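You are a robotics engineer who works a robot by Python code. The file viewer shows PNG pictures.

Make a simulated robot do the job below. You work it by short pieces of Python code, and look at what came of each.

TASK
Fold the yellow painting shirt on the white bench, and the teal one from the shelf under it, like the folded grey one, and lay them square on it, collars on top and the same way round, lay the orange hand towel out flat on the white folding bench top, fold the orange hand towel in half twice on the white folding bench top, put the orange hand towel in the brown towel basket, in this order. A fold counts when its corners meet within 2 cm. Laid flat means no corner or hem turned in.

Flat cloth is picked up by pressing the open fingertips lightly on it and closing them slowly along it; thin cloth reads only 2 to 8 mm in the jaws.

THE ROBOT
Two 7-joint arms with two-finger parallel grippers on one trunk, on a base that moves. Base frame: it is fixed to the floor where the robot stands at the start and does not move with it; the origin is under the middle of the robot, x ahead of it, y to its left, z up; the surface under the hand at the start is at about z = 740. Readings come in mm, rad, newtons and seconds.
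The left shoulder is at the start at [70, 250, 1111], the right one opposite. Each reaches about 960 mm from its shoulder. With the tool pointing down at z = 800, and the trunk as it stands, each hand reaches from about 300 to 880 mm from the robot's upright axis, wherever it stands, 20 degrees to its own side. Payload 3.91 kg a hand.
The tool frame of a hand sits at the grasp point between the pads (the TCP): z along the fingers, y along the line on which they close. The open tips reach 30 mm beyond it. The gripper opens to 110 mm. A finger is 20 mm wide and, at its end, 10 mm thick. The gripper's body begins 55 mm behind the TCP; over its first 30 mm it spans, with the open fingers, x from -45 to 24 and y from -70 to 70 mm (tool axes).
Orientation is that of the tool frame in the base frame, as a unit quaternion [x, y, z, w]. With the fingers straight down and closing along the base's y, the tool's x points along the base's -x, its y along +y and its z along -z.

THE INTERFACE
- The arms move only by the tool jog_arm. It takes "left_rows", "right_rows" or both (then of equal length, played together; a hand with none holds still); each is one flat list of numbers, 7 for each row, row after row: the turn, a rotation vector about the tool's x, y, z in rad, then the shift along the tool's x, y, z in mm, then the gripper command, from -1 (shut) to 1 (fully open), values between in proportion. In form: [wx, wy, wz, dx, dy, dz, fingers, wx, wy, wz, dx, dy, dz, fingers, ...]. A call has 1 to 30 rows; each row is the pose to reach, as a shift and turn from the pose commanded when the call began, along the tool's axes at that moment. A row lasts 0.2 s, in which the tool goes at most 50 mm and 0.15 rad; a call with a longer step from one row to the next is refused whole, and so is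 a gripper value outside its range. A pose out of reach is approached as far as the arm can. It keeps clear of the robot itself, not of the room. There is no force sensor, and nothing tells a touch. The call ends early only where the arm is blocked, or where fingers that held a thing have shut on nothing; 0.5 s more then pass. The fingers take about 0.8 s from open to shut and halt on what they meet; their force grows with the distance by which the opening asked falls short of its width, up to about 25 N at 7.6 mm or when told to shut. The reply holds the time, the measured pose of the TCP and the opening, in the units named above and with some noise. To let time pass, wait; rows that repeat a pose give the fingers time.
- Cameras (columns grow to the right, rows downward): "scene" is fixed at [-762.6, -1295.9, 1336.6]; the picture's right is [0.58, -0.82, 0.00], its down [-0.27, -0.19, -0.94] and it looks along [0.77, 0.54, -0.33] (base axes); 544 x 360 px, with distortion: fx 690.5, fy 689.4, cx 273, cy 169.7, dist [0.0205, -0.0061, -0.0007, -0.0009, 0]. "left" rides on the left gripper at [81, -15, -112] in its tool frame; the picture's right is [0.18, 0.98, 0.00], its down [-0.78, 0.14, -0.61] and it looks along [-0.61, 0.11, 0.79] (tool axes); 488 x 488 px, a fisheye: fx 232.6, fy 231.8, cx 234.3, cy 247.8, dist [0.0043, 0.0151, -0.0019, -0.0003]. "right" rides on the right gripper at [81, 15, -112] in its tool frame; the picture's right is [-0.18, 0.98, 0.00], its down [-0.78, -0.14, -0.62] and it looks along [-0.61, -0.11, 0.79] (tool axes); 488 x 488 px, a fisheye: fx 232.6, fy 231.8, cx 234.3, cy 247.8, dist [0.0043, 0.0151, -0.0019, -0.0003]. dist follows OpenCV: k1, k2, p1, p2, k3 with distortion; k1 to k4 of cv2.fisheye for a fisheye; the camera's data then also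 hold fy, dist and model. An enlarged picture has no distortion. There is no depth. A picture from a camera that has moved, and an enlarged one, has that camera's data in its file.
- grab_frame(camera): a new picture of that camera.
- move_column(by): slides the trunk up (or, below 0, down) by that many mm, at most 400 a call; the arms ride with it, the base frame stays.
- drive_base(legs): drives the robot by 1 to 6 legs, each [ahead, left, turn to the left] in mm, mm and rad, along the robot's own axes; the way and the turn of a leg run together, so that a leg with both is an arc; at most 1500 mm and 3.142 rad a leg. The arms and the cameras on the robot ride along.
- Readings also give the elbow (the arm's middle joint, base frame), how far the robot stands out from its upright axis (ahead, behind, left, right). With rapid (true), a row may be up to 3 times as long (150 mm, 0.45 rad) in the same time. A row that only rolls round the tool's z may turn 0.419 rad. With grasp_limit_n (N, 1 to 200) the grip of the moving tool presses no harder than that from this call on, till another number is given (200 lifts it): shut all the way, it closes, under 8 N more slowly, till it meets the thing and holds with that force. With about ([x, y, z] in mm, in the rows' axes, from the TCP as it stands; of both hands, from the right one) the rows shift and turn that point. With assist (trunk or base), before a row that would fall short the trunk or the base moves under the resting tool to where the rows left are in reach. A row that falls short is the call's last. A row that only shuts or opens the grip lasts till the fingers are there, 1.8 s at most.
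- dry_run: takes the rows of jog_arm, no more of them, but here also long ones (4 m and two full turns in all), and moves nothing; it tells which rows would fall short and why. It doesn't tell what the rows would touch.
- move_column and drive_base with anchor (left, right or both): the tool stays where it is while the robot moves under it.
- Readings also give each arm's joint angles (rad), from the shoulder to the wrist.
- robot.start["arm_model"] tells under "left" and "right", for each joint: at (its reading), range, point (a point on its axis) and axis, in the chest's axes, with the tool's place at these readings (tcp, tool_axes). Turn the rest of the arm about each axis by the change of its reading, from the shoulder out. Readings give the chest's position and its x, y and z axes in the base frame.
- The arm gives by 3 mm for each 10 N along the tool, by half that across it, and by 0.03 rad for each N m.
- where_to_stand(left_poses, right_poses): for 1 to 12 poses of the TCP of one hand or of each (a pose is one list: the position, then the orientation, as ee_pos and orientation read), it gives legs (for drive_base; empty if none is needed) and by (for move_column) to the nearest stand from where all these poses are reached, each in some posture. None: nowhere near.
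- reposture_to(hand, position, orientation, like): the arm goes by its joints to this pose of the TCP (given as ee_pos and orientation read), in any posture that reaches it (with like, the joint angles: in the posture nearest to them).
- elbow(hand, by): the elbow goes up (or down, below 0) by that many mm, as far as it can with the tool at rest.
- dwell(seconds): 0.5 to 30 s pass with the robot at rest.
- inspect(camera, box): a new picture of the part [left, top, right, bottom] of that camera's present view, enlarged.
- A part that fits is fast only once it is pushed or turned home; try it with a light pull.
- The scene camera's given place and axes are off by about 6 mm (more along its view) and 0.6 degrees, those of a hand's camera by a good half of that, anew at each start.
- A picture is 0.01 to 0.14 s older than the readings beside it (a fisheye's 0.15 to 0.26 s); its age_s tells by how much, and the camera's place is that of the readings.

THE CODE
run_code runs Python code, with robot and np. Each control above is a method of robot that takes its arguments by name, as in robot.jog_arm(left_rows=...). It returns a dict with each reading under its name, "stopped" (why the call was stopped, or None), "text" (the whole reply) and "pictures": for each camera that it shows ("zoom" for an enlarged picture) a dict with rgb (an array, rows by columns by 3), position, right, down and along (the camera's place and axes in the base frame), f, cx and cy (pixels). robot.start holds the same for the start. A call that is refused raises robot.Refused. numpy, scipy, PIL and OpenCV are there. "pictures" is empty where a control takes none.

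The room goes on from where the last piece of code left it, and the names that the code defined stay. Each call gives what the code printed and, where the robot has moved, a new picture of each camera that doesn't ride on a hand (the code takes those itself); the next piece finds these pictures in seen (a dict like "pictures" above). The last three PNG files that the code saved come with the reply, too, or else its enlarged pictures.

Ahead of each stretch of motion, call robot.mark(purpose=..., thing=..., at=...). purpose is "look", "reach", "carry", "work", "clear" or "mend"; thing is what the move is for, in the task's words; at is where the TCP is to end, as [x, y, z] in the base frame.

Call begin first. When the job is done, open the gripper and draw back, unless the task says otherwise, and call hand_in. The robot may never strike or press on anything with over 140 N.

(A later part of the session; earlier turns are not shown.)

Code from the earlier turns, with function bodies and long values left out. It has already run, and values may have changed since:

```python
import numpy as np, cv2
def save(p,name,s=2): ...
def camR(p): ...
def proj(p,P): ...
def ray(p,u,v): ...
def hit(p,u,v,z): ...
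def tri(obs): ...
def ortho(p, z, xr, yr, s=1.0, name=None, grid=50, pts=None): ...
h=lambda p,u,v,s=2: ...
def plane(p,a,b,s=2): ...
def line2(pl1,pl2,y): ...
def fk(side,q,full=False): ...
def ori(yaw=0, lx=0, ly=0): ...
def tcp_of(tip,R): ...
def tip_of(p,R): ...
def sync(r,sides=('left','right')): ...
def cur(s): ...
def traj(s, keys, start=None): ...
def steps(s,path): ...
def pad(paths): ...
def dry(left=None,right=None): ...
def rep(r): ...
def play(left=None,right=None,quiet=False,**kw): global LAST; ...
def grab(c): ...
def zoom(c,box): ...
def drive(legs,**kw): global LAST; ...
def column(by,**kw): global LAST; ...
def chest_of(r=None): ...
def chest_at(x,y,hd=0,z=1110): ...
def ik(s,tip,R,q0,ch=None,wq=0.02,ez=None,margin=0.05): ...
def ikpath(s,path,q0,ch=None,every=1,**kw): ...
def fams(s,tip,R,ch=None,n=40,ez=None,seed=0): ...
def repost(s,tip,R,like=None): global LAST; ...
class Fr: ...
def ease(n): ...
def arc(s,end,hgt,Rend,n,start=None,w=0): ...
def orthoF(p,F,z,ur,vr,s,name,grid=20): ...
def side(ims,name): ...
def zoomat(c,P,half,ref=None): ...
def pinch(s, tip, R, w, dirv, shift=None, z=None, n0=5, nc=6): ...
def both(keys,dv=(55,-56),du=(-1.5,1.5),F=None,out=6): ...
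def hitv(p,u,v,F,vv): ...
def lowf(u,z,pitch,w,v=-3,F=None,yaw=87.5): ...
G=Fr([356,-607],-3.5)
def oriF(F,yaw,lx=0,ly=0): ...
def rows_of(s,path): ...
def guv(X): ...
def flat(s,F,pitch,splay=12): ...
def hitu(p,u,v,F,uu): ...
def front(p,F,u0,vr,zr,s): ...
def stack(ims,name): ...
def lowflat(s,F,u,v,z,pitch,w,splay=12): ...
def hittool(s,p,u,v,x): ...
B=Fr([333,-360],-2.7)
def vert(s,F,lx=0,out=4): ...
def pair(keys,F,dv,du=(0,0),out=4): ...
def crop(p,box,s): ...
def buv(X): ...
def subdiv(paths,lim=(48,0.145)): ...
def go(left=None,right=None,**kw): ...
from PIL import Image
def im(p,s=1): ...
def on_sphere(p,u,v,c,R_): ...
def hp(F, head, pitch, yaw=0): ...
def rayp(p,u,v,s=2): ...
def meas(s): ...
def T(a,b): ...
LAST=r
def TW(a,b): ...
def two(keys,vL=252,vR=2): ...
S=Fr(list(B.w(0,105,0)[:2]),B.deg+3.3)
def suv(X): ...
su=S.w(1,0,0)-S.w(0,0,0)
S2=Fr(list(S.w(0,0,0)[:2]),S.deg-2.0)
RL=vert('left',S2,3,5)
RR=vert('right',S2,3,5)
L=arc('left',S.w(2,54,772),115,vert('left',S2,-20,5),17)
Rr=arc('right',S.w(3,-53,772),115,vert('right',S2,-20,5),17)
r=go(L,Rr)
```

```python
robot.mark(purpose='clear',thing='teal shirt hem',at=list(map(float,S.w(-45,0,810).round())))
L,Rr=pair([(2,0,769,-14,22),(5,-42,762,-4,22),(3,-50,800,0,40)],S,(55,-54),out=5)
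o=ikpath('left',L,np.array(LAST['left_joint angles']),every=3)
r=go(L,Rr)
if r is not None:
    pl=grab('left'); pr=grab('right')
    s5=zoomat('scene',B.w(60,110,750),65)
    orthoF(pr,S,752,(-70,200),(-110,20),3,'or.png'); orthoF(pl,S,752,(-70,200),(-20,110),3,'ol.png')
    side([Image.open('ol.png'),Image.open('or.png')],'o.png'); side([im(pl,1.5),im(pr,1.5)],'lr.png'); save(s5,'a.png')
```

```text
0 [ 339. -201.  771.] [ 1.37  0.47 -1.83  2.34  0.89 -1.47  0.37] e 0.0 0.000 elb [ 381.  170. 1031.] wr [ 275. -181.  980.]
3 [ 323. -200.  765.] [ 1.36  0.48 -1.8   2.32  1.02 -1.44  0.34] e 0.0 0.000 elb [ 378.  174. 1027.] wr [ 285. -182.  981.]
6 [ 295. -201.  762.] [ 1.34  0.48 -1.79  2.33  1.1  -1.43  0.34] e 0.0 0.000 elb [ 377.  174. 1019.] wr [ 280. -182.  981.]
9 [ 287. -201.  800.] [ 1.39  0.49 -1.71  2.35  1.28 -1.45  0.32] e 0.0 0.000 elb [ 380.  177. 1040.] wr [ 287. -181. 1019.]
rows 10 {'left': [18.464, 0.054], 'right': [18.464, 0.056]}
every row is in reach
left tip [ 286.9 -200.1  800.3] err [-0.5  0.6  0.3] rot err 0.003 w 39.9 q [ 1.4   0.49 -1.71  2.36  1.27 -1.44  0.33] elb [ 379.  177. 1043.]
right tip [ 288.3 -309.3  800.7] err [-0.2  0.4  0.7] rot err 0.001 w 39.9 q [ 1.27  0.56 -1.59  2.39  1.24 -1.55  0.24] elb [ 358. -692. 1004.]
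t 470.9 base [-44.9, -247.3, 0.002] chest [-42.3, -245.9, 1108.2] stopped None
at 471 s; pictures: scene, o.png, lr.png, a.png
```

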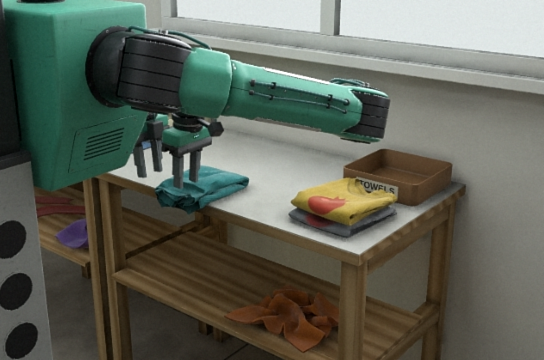

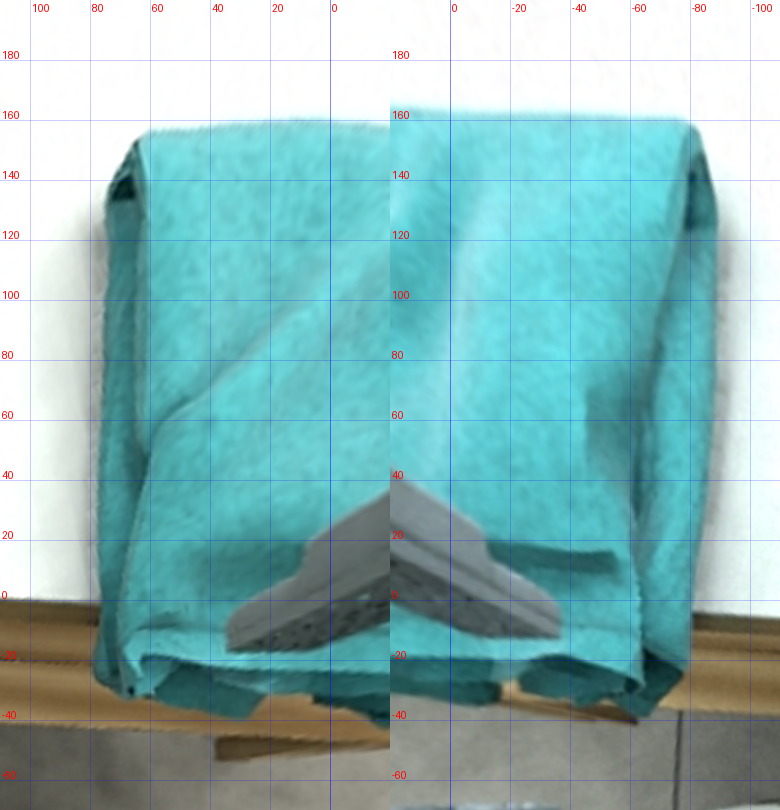

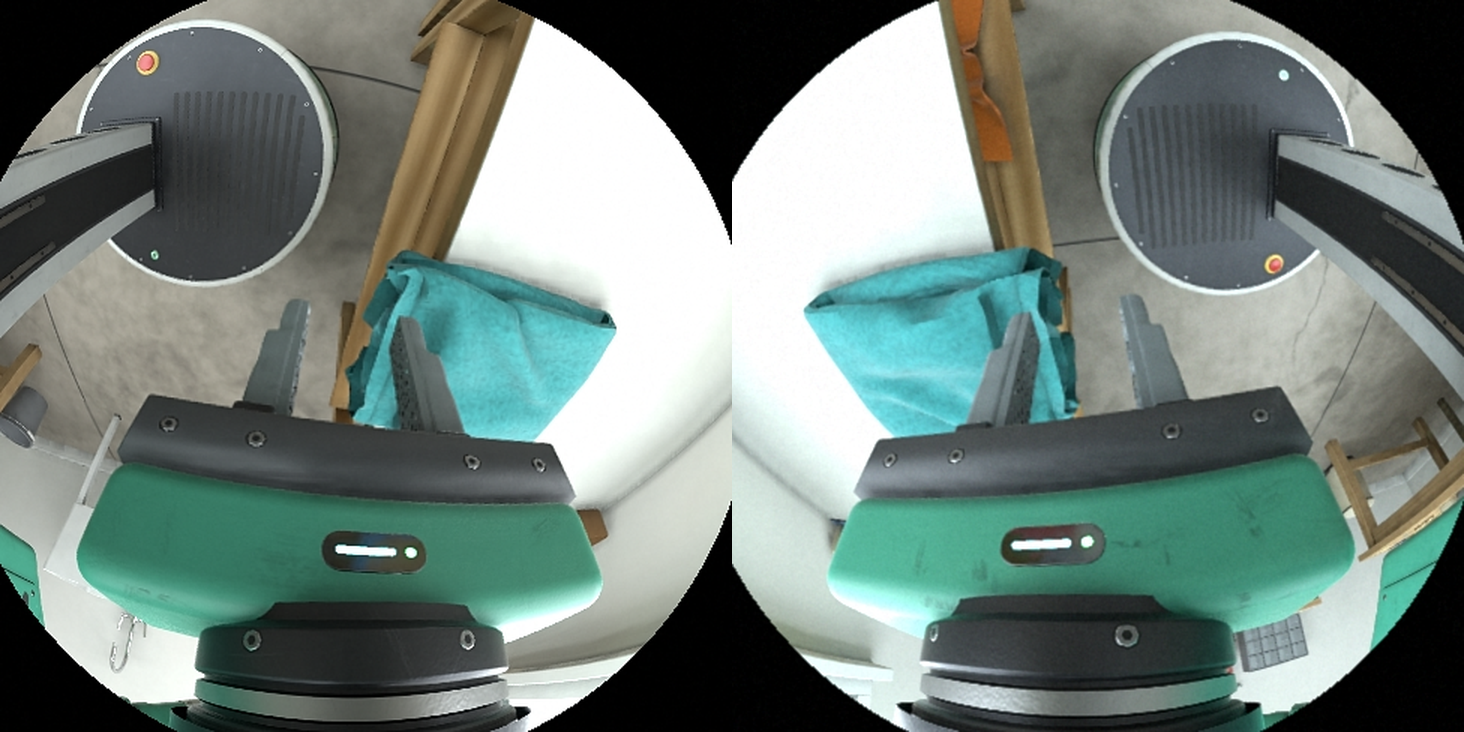

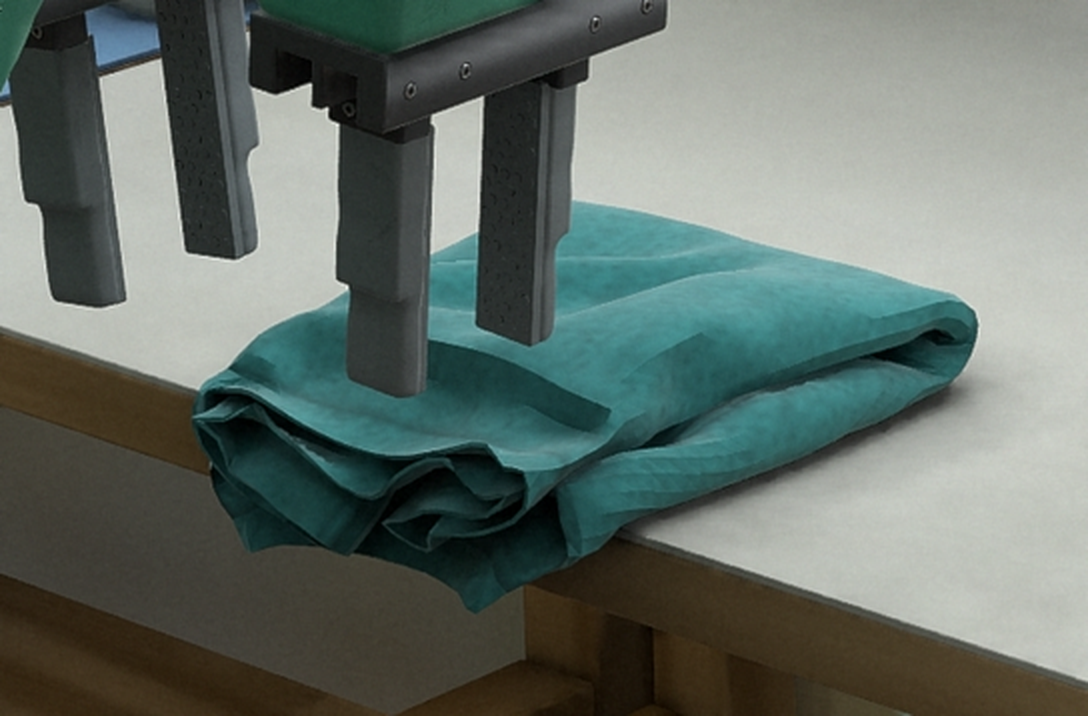

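```python
robot.mark(purpose='reach',thing='folded teal shirt',at=list(map(float,B.w(-35,105,740).round())))
r=drive([[-185,0,0]])
vLs=B.uv(S.w(-10,57,0))[1]; vRs=B.uv(S.w(-10,-56,0))[1]; print(vLs,vRs)
def scoop(keys):
    return [traj(s,[(n,)+lowflat(s,B,u,v,z,p,w,8) for n,u,z,p,w in keys]) for s,v in (('left',vLs),('right',vRs))]
L,Rr=scoop([(16,-75,690,-15,100)])
o=ikpath('left',L,np.array(LAST['left_joint angles']),every=3); o=ikpath('right',Rr,np.array(LAST['right_joint angles']),every=3)
o2=subdiv({'left':L,'right':Rr}); d=dry(o2['left'],o2['right'])
```

```text
left tip [ 102.2 -200.4  800.2] err [0. 0. 0.] rot err 0.000 w 39.9 q [ 1.4   0.49 -1.71  2.37  1.27 -1.44  0.33] elb [ 195.  176. 1043.]
right tip [ 104.2 -309.4  800.6] err [0. 0. 0.] rot err 0.000 w 39.9 q [ 1.27  0.56 -1.59  2.39  1.24 -1.55  0.24] elb [ 175. -692. 1004.]
t 472.8 base [-233.3, -249.6, 0.001] chest [-226.2, -246.5, 1108.2] stopped None
161.3298432774039 48.517218000018744
0 [ 104. -200.  800.] [ 1.4   0.47 -1.74  2.41  1.14 -1.47  0.39] e 0.0 0.000 elb [ 199.  170. 1041.] wr [  79. -179. 1017.]
3 [ 126. -199.  791.] [ 2.24 -0.29 -2.52  2.46  0.66 -0.8   1.48] e 5.1 0.017 elb [ 148. -117. 1333.] wr [  34. -179.  986.]
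4 [ 137. -199.  786.] [ 2.14 -0.26 -2.52  2.46  0.62 -1.02  1.46] e 5.6 0.016 elb [ 172. -108. 1300.] wr [  23. -178.  968.]
5 [ 150. -198.  781.] [ 1.99 -0.19 -2.52  2.46  0.55 -1.27  1.38] e 2.4 0.006 elb [ 202.  -81. 1254.] wr [  13. -172.  948.]
6 [ 163. -197.  775.] [ 1.85 -0.11 -2.52  2.45  0.45 -1.48  1.29] e 0.0 0.000 elb [ 225.  -50. 1202.] wr [   7. -167.  927.]
9 [ 205. -195.  758.] [ 1.51  0.08 -2.52  2.3   0.02 -1.86  0.98] e 0.0 0.000 elb [ 238.   28. 1068.] wr [   7. -161.  848.]
12 [ 239. -194.  744.] [ 1.26  0.23 -2.46  2.08 -0.5  -1.96  0.7 ] e 0.0 0.000 elb [208.  87. 972.] wr [  23. -156.  761.]
15 [ 253. -193.  738.] [ 1.06  0.3  -2.36  1.84 -0.96 -1.96  0.56] e 0.0 0.000 elb [169. 113. 907.] wr [  44. -153.  681.]
0 [ 106. -309.  800.] [ 1.27  0.56 -1.62  2.44  1.1  -1.57  0.29] e 0.0 0.000 elb [ 176. -687. 1003.] wr [  81. -329. 1018.]
1 [ 110. -309.  798.] [ 1.79  0.37 -2.14  2.46  1.05 -1.16  0.62] e 2.4 0.009 elb [ 214. -621. 1180.] wr [  64. -327. 1011.]
2 [ 117. -309.  795.] [ 2.03  0.1  -2.37  2.46  0.92 -0.95  0.94] e 8.4 0.031 elb [ 206. -521. 1272.] wr [  54. -321. 1000.]
3 [ 127. -309.  791.] [ 2.05 -0.02 -2.43  2.46  0.79 -1.    1.13] e 11.9 0.040 elb [ 202. -472. 1281.] wr [  42. -317.  985.]
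4 [ 137. -309.  786.] [ 2.07 -0.16 -2.51  2.46  0.67 -1.08  1.33] e 12.4 0.037 elb [ 193. -416. 1284.] wr [  29. -317.  966.]
5 [ 150. -309.  781.] [ 1.96 -0.14 -2.52  2.46  0.59 -1.3   1.33] e 8.9 0.023 elb [ 212. -425. 1243.] wr [  17. -321.  946.]
6 [ 163. -309.  775.] [ 1.82 -0.06 -2.52  2.46  0.46 -1.53  1.26] e 0.9 0.002 elb [ 231. -457. 1192.] wr [   6. -330.  927.]
9 [ 202. -309.  758.] [ 1.5   0.09 -2.52  2.31  0.06 -1.92  0.99] e 0.0 0.000 elb [ 238. -518. 1064.] wr [   3. -331.  848.]
12 [ 234. -309.  744.] [ 1.13  0.34 -2.32  2.09 -0.6  -1.96  0.55] e 0.0 0.000 elb [ 182. -612.  935.] wr [  16. -330.  762.]
15 [ 247. -309.  738.] [ 0.96  0.36 -2.24  1.84 -1.02 -1.96  0.47] e 0.0 0.000 elb [ 144. -622.  881.] wr [  36. -329.  681.]
rows 16 {'left': [14.934, 0.114], 'right': [14.332, 0.115]}
every row is in reach
at 473 s; pictures: scene
```

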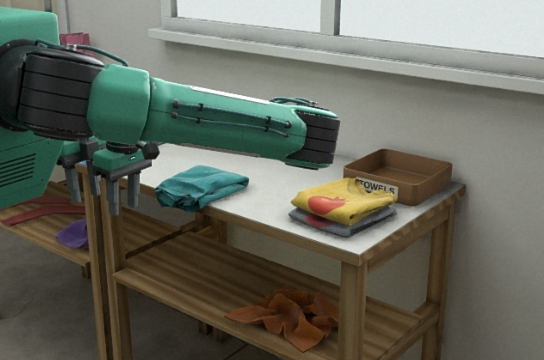

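```python
L,Rr=[traj(s,[(6,B.w(-125,v,750),flat(s,B,62,4),60),(11,)+lowflat(s,B,-60,v,690,-15,100,8)]) for s,v in (('left',vLs),('right',vRs))]
o=ikpath('left',L,np.array(LAST['left_joint angles']),every=4); o=ikpath('right',Rr,np.array(LAST['right_joint angles']),every=4)
r=go(L,Rr)
if r is not None:
    pl=grab('left'); pr=grab('right'); side([im(pl,1.5),im(pr,1.5)],'lr.png')
    s5=zoomat('scene',B.w(-10,110,740),65); save(s5,'a.png')
```

```text
0 [ 109. -200.  797.] [ 1.4   0.47 -1.74  2.37  1.18 -1.46  0.34] e 0.0 0.000 elb [ 199.  171. 1043.] wr [  91. -182. 1015.]
4 [ 202. -194.  755.] [ 1.4   0.47 -1.9   2.26  0.78 -1.44  0.26] e 0.0 0.000 elb [ 198.  171. 1039.] wr [ 115. -181.  957.]
8 [ 238. -193.  745.] [ 1.32  0.44 -2.08  2.26  0.16 -1.56  0.4 ] e 0.0 0.000 elb [ 195.  160. 1007.] wr [  74. -169.  889.]
12 [ 260. -193.  740.] [ 1.22  0.36 -2.29  2.11 -0.44 -1.76  0.54] e 0.0 0.000 elb [191. 135. 966.] wr [  48. -158.  789.]
16 [ 268. -194.  738.] [ 1.1   0.28 -2.39  1.82 -0.9  -1.96  0.61] e 0.0 0.000 elb [178. 105. 918.] wr [  59. -154.  681.]
0 [ 111. -309.  797.] [ 1.27  0.55 -1.62  2.4   1.15 -1.57  0.26] e 0.0 0.000 elb [ 176. -687. 1004.] wr [  94. -326. 1016.]
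4 [ 197. -306.  755.] [ 1.26  0.51 -1.77  2.28  0.74 -1.57  0.24] e 0.0 0.000 elb [ 182. -672.  996.] wr [ 110. -311.  957.]
8 [ 232. -306.  745.] [ 1.21  0.47 -1.98  2.27  0.14 -1.67  0.37] e 0.0 0.000 elb [ 181. -657.  973.] wr [  67. -315.  889.]
12 [ 254. -309.  740.] [ 1.15  0.39 -2.22  2.12 -0.45 -1.84  0.5 ] e 0.0 0.000 elb [ 180. -630.  944.] wr [  40. -324.  789.]
16 [ 262. -310.  738.] [ 1.    0.35 -2.26  1.82 -0.97 -1.96  0.51] e 0.0 0.000 elb [ 155. -616.  892.] wr [  51. -330.  681.]
rows 17 {'left': [27.011, 0.122], 'right': [25.467, 0.122]}
every row is in reach
left tip [ 268.9 -193.6  738.2] err [ 0.9 -0.  -0.1] rot err 0.003 w 99.9 q [ 0.87  0.45 -2.08  1.82 -1.15 -1.72  0.45] elb [116. 163. 865.]
right tip [ 262.8 -310.2  739.1] err [ 0.4 -0.3  0.8] rot err 0.006 w 99.9 q [ 0.86  0.44 -2.08  1.83 -1.13 -1.81  0.41] elb [ 115. -650.  859.]
t 476.6 base [-233.1, -249.6, 0.001] chest [-225.8, -246.4, 1107.9] stopped None
at 477 s; pictures: scene, lr.png, a.png
```

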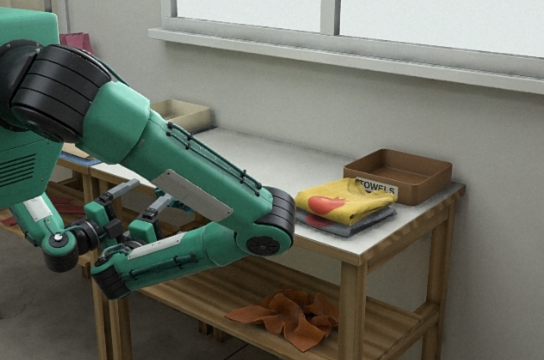

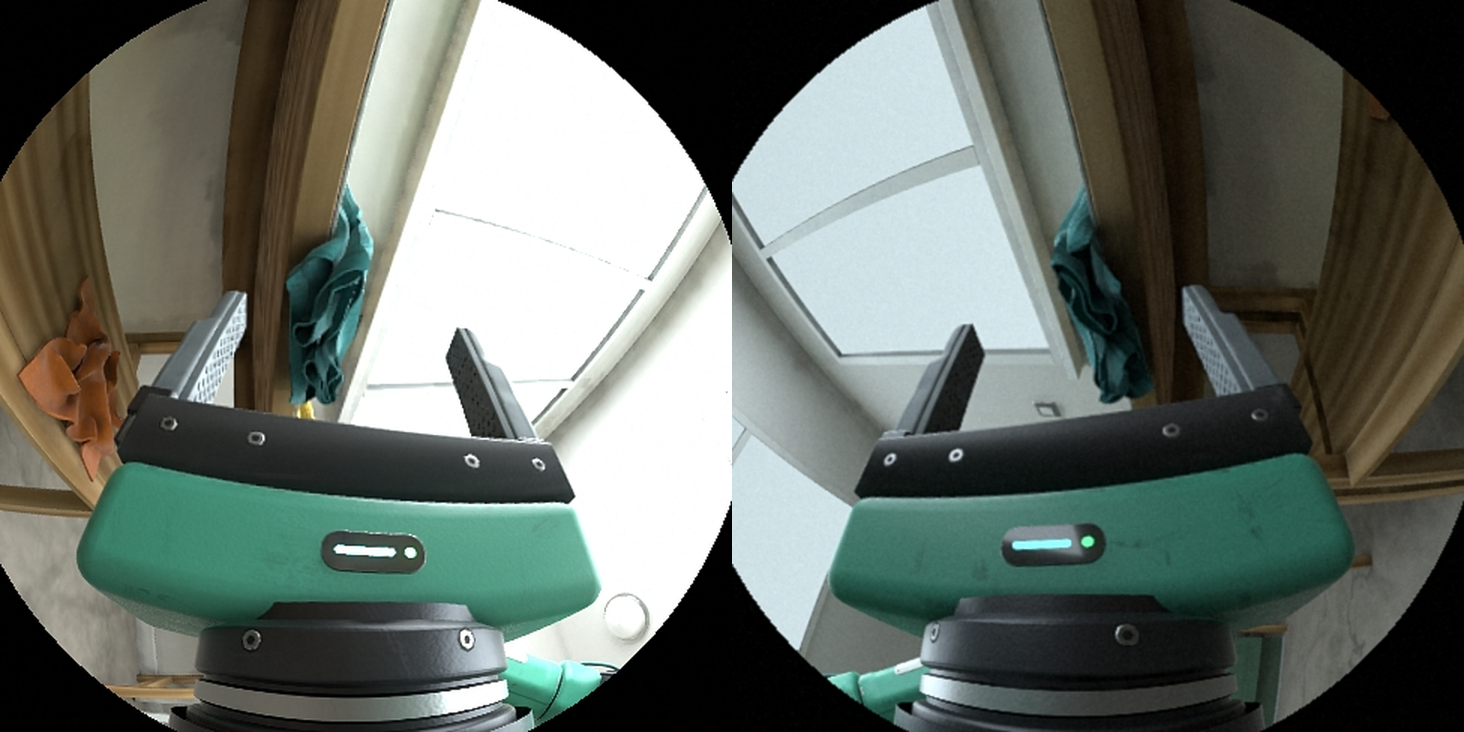

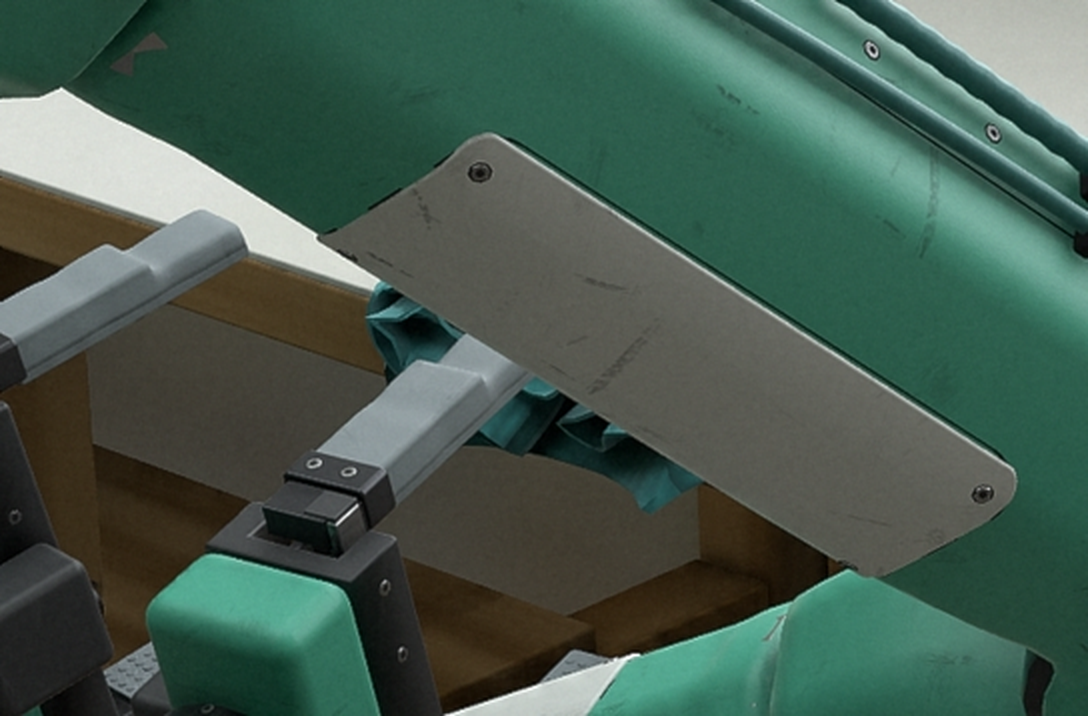

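```python
zl7=zoomat('left',B.w(-25,110,745),85); zr7=zoomat('right',B.w(-25,100,745),85)
a=front(zl7,B,-28,(10,200),(690,800),5); b=front(zr7,B,-28,(10,200),(690,800),5)
stack([a,b],'o.png'); side([im(zl7,1.5),im(zr7,1.5)],'z.png')
```

```text
at 477 s; pictures: o.png, z.png
```

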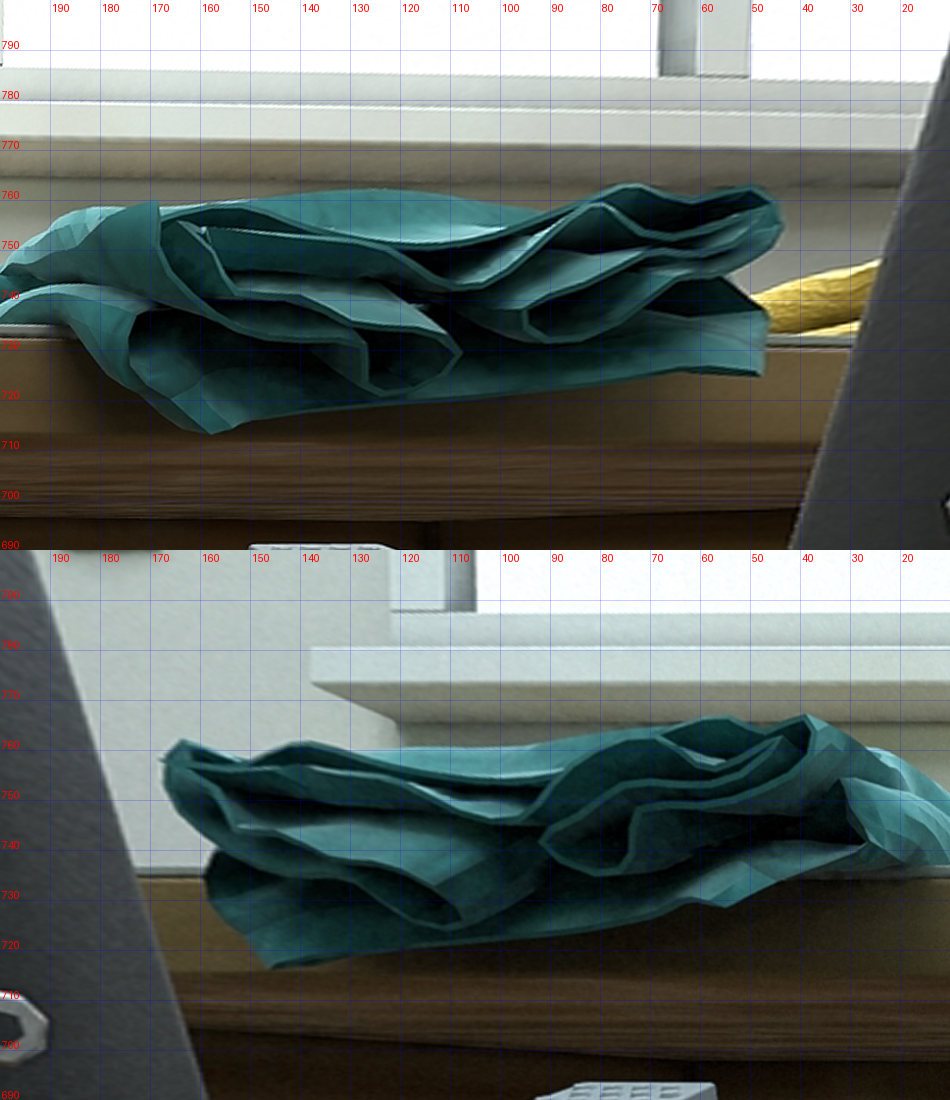

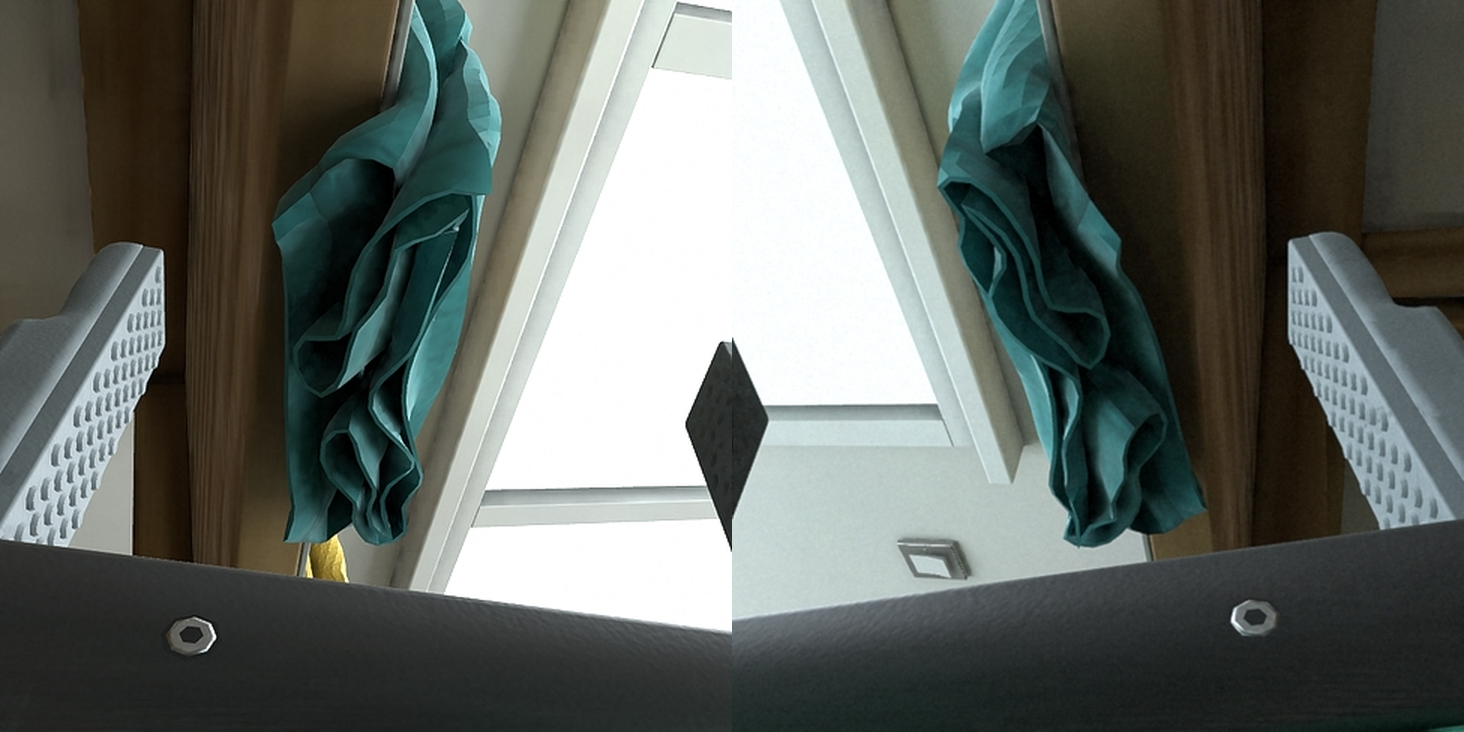

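```python
vLs,vRs=156,51
L,Rr=scoop([(4,-5,695,-15,100),(4,-7,739,-15,84),(5,-7,740,-15,12),(1,-7,740,-15,12)])
for P_ in (L,Rr): P_[-1]=(P_[-1][0],P_[-1][1],0); P_.append(P_[-1])
r=go(L,Rr)
if r is not None:
    zl7=zoomat('left',B.w(-15,150,748),80); zr7=zoomat('right',B.w(-15,57,748),80); side([im(zl7,1.5),im(zr7,1.5)],'z.png')
```

```text
rows 15 {'left': [19.058, 0.0], 'right': [18.989, 0.0]}
every row is in reach
left tip [ 332.8 -203.3  746. ] err [1.  0.3 0.2] rot err 0.004 w 7.2 q [ 0.92  0.43 -2.    1.73 -1.08 -1.6   0.5 ] elb [130. 155. 878.]
right tip [ 327.5 -308.9  745.9] err [ 0.7 -0.   0.1] rot err 0.005 w 6.3 q [ 0.87  0.46 -1.95  1.74 -1.09 -1.65  0.45] elb [ 118. -655.  866.]
t 484.7 base [-233.2, -249.6, 0.001] chest [-225.5, -246.2, 1108.1] stopped None
at 485 s; pictures: scene, z.png
```

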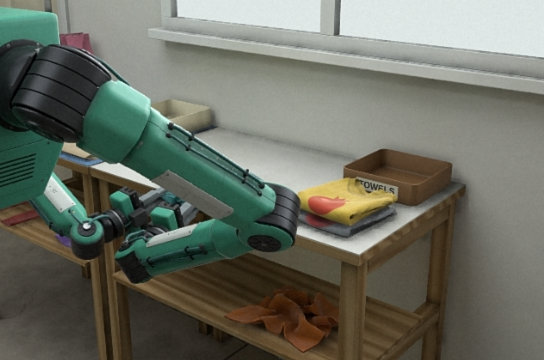

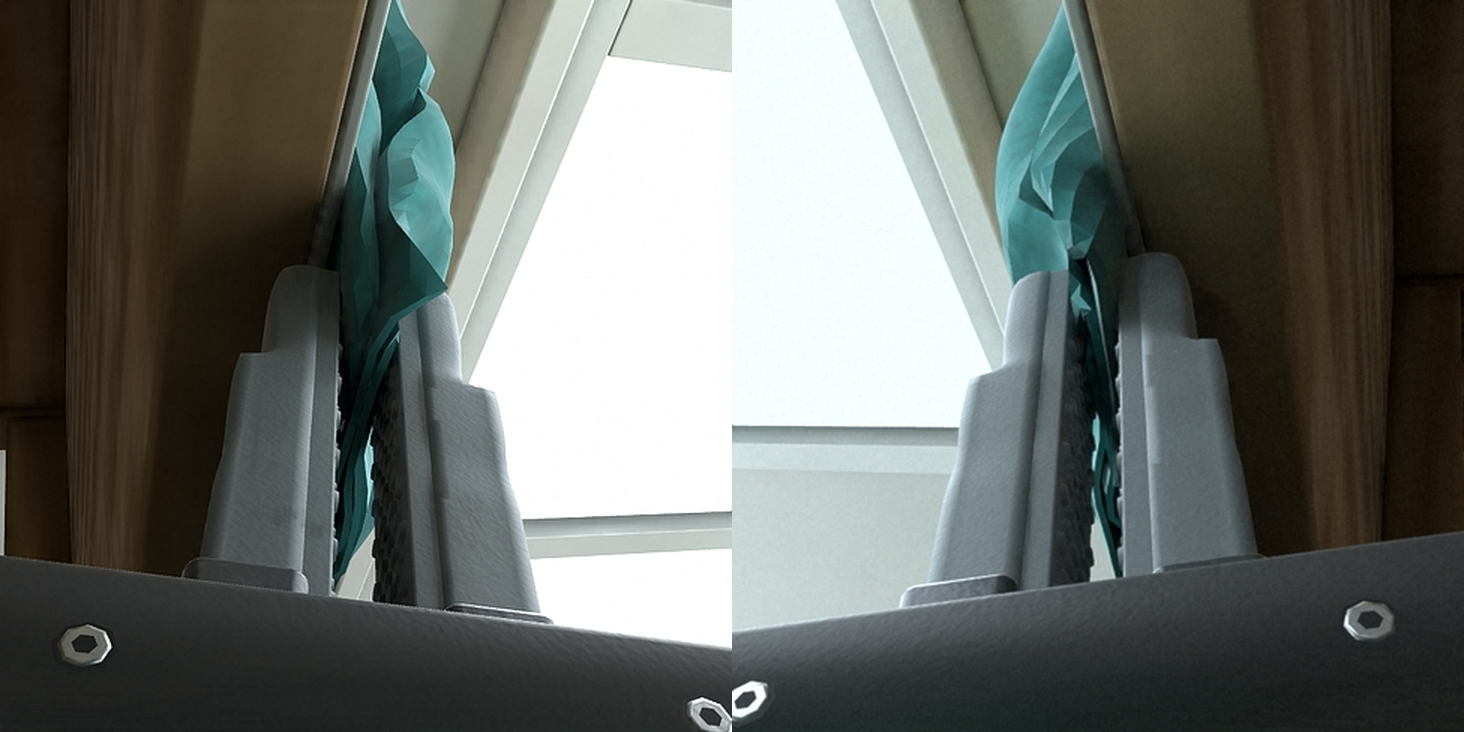

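```python
robot.mark(purpose='carry',thing='folded teal shirt',at=list(map(float,G.w(150,4,840).round())))
def liftk(s,v):
    return traj(s,[(3,B.w(-6,v,775),flat(s,B,0,7),0),(5,B.w(22,v,835),flat(s,B,35,5),0),(5,B.w(65,v,890),flat(s,B,68,2),0),(6,B.w(75,v,985),vert(s,B,0,3),0)])
L=liftk('left',156); Rr=liftk('right',51)
o=ikpath('left',L,np.array(LAST['left_joint angles']),every=6)
r=go(L,Rr)
if r is not None:
    pl=grab('left'); pr=grab('right'); side([im(pl,1.5),im(pr,1.5)],'lr.png')
    s5=zoomat('scene',B.w(75,105,880),75); save(s5,'a.png')
```

```text
0 [ 332. -204.  751.] [ 0.94  0.45 -1.99  1.79 -0.99 -1.56  0.45] e 0.0 0.000 elb [133. 163. 884.] wr [ 119. -165.  713.]
6 [ 355. -205.  823.] [ 1.2   0.52 -1.72  2.12  0.03 -1.46  0.06] e 0.0 0.000 elb [170. 190. 975.] wr [ 163. -177.  926.]
12 [ 405. -207.  890.] [ 1.41  0.41 -1.41  1.75  1.08 -1.56 -0.36] e 0.0 0.000 elb [ 210.  150. 1052.] wr [ 323. -200. 1094.]
18 [ 415. -208.  985.] [ 1.54  0.3  -1.26  1.39  1.51 -1.82 -0.54] e 0.0 0.000 elb [ 228.  106. 1100.] wr [ 416. -196. 1205.]
rows 19 {'left': [21.846, 0.122], 'right': [21.846, 0.122]}
every row is in reach
left tip [ 415.2 -208.5  985.4] err [-0.1 -0.8  0.4] rot err 0.003 w 7.2 q [ 1.55  0.31 -1.28  1.41  1.52 -1.8  -0.53] elb [ 227.  108. 1108.]
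right tip [ 410.9 -312.4  985.3] err [0.6 0.2 0.3] rot err 0.005 w 6.0 q [ 1.54  0.39 -1.28  1.48  1.54 -1.8  -0.44] elb [ 219. -629. 1107.]
t 489.1 base [-233.2, -249.6, 0.001] chest [-224.0, -246.3, 1110.1] stopped None
at 489 s; pictures: scene, lr.png, a.png
```

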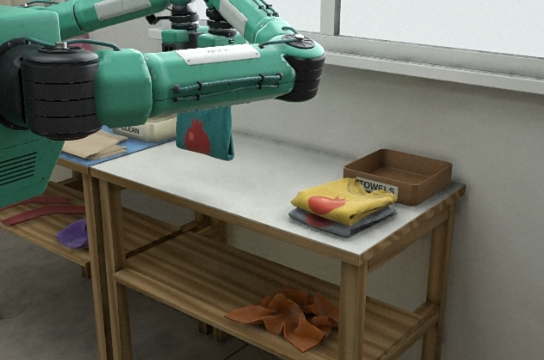

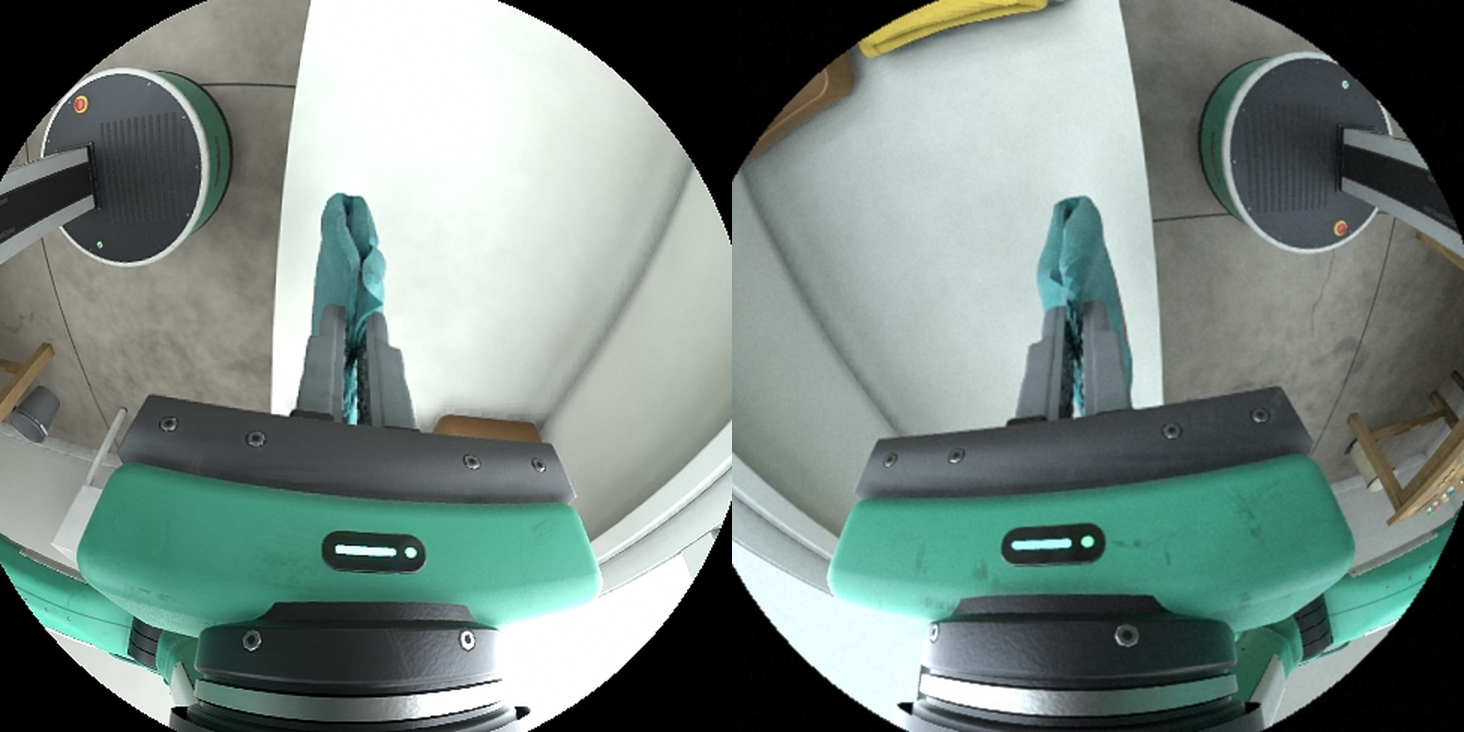

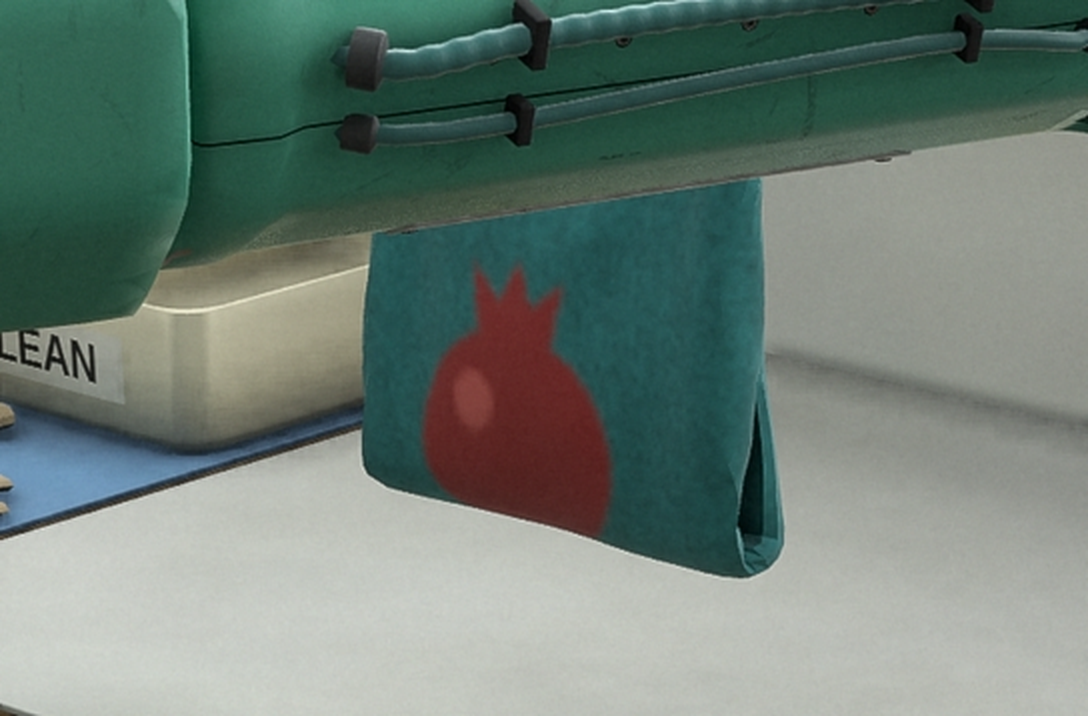

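```python
X,e=tri([h(pl,349,195,1.5),h(s5,385,478)]); print('L bottom',buv(X),e)
X,e=tri([h(pr,1073-732,197,1.5),h(s5,755,575)]); print('R bottom',buv(X),e)
print(hitu(s5,752/2,577/2,B,73),hitu(s5,372/2,478/2,B,62))
zs=zoomat('scene',G.w(110,0,775),62); save(zs,'a.png')
zr7=zoomat('right',G.w(110,60,775),60); save(zr7,'zr.png')
```

```text
L bottom [ 70. 180. 826.] [3.8, 3.8]
R bottom [ 82.  24. 822.] [2.8, 2.8]
[ 73.          13.39801609 825.50813372] [ 62.         172.144777   830.16730349]
at 489 s; pictures: a.png, zr.png
```

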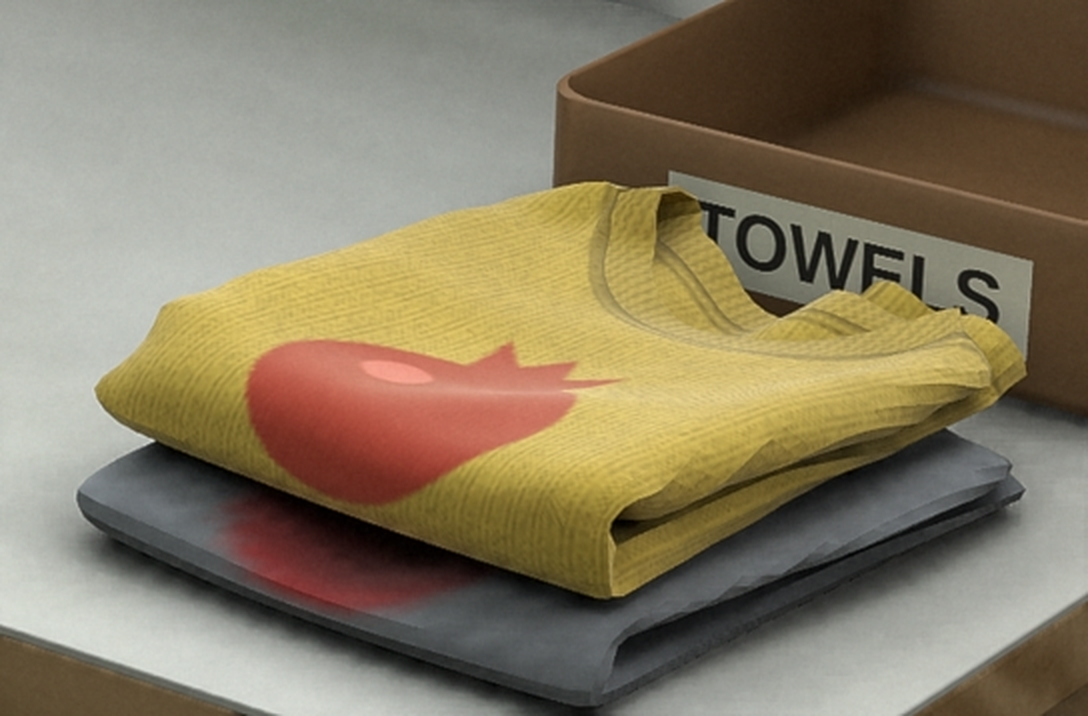

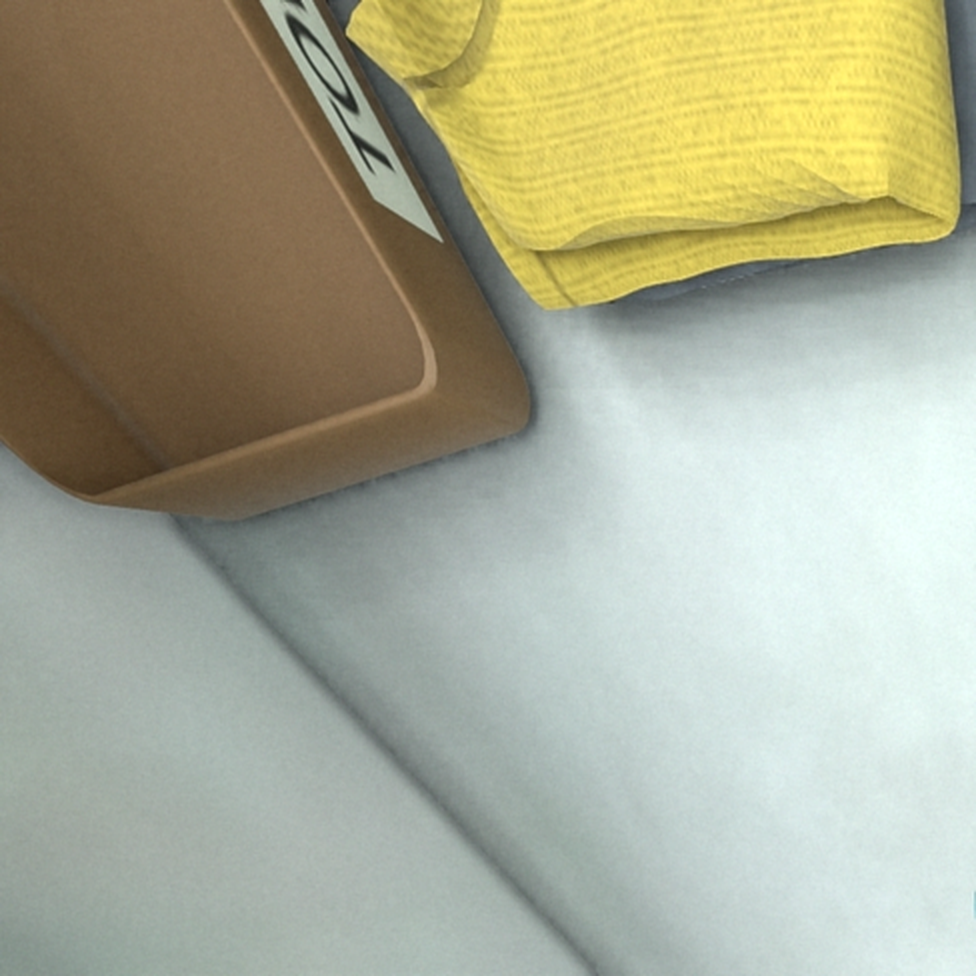

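```python
r=drive([[105,-348,0]])
print(guv(cur('left')[0]),guv(cur('right')[0]))
L,Rr=pair([(7,24,985,0,0),(4,20,950,0,0)],G,(58,-47),out=3)
r=go(L,Rr)
if r is not None:
    pl=grab('left'); pr=grab('right')
    zl7=zoomat('left',G.w(90,70,790),95); zr7=zoomat('right',G.w(90,-60,790),95); side([im(zl7,1.5),im(zr7,1.5)],'z.png')
    s5=zoomat('scene',G.w(70,0,810),75); save(s5,'a.png')
```

```text
left tip [ 522.3 -554.7  985.1] err [0. 0. 0.] rot err 0.000 w 7.2 q [ 1.55  0.31 -1.28  1.41  1.52 -1.8  -0.53] elb [ 333. -238. 1108.]
right tip [ 517.8 -659.1  985.2] err [0. 0. 0.] rot err 0.000 w 6.0 q [ 1.54  0.39 -1.28  1.48  1.54 -1.8  -0.44] elb [ 326. -976. 1107.]
t 492.3 base [-117.8, -592.2, 0.001] chest [-117.1, -593.4, 1110.3] stopped None
[163.  62. 985.] [165. -42. 985.]
rows 11 {'left': [29.124, 0.002], 'right': [29.529, 0.002]}
every row is in reach
left tip [ 379.6 -550.2  949.8] err [ 0.1  0.1 -0.2] rot err 0.005 w 7.2 q [ 1.51  0.46 -1.33  1.92  1.6  -1.74 -0.18] elb [ 313. -183. 1092.]
right tip [ 372.9 -655.2  949.6] err [-0.2 -0.1 -0.4] rot err 0.004 w 6.0 q [ 1.51  0.52 -1.34  1.98  1.6  -1.72 -0.05] elb [  305. -1024.  1095.]
t 495.3 base [-117.9, -592.1, 0.001] chest [-118.1, -593.6, 1111.1] stopped None
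at 495 s; pictures: scene, z.png, a.png
```

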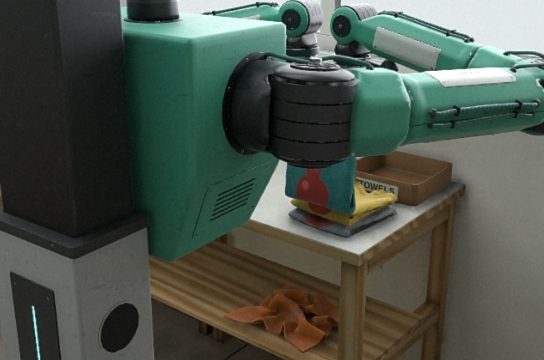

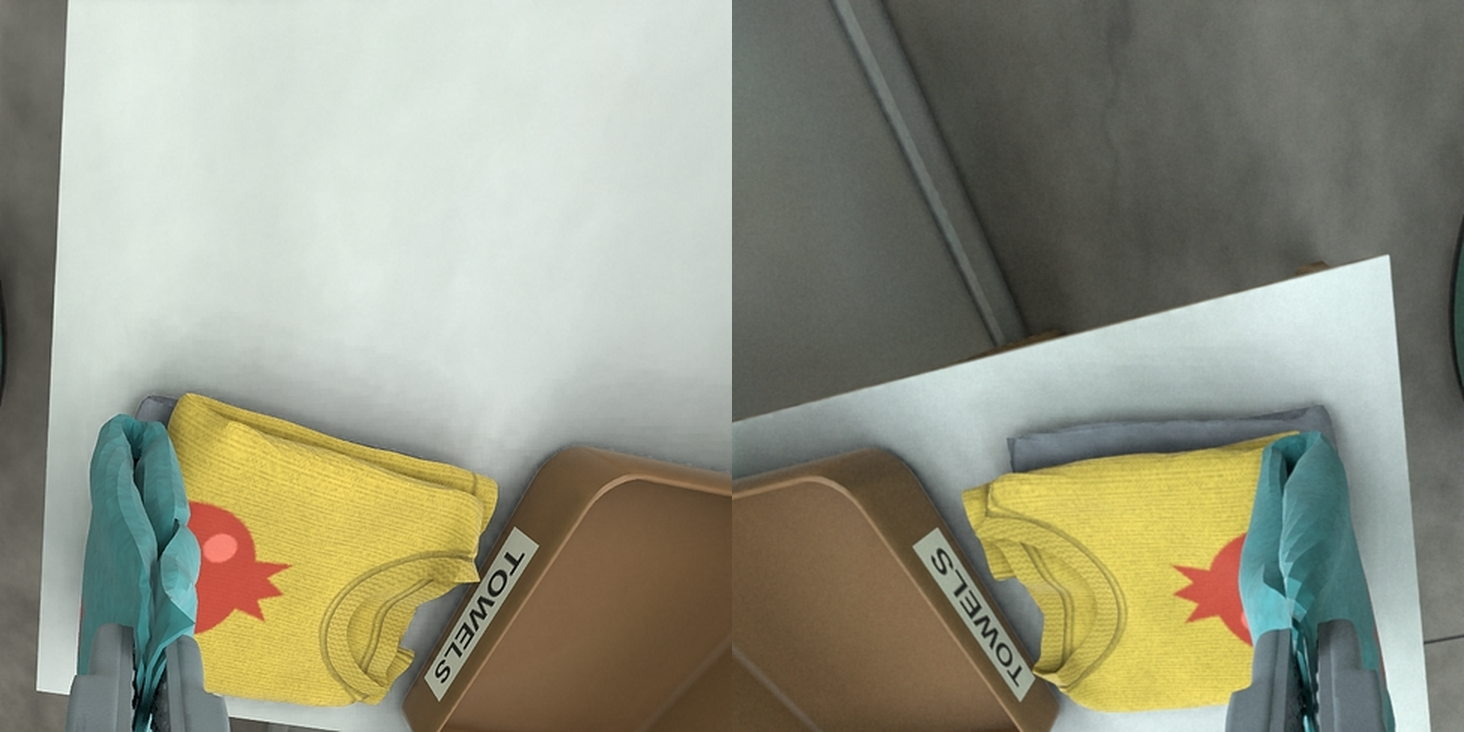

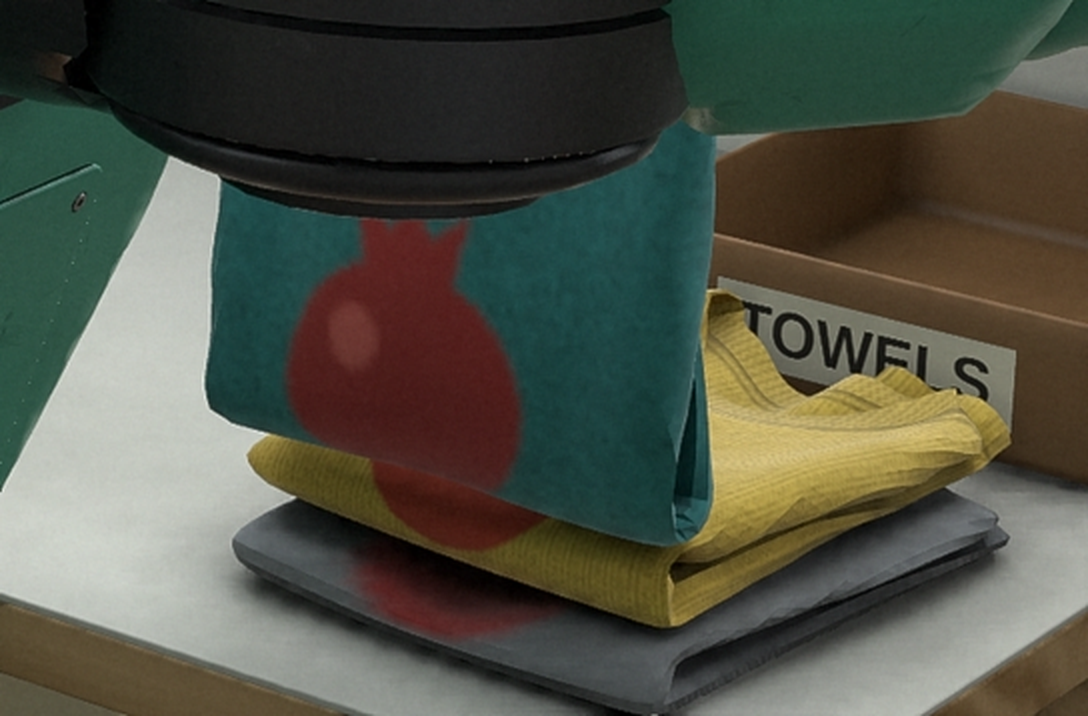

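```python
L,Rr=pair([(2,12,938,3,0),(4,68,920,13,0),(4,120,884,23,0),(3,150,845,29,0),(3,160,816,32,0)],G,(58,-47),out=3)
r=go(L,Rr)
if r is not None:
    pl=grab('left'); pr=grab('right')
    zl7=zoomat('left',G.w(90,70,800),120); zr7=zoomat('right',G.w(90,-60,800),120); side([im(zl7,1.5),im(zr7,1.5)],'z.png')
    s5=zoomat('scene',G.w(100,0,795),68); save(s5,'a.png')
```

```text
rows 16 {'left': [20.182, 0.044], 'right': [20.182, 0.044]}
every row is in reach
left tip [ 519.7 -559.7  816.2] err [ 0.4 -0.8  0.2] rot err 0.003 w 6.9 q [ 1.39  0.09 -1.49  0.81  1.78 -1.89 -0.87] elb [ 341. -328. 1040.]
right tip [ 512.2 -664.1  816.7] err [-0.6 -0.4  0.7] rot err 0.003 w 6.0 q [ 1.38  0.23 -1.48  0.97  1.83 -1.85 -0.73] elb [ 335. -915. 1036.]
t 499.1 base [-117.9, -592.1, 0.001] chest [-116.9, -593.6, 1110.0] stopped None
at 499 s; pictures: scene, z.png, a.png
```

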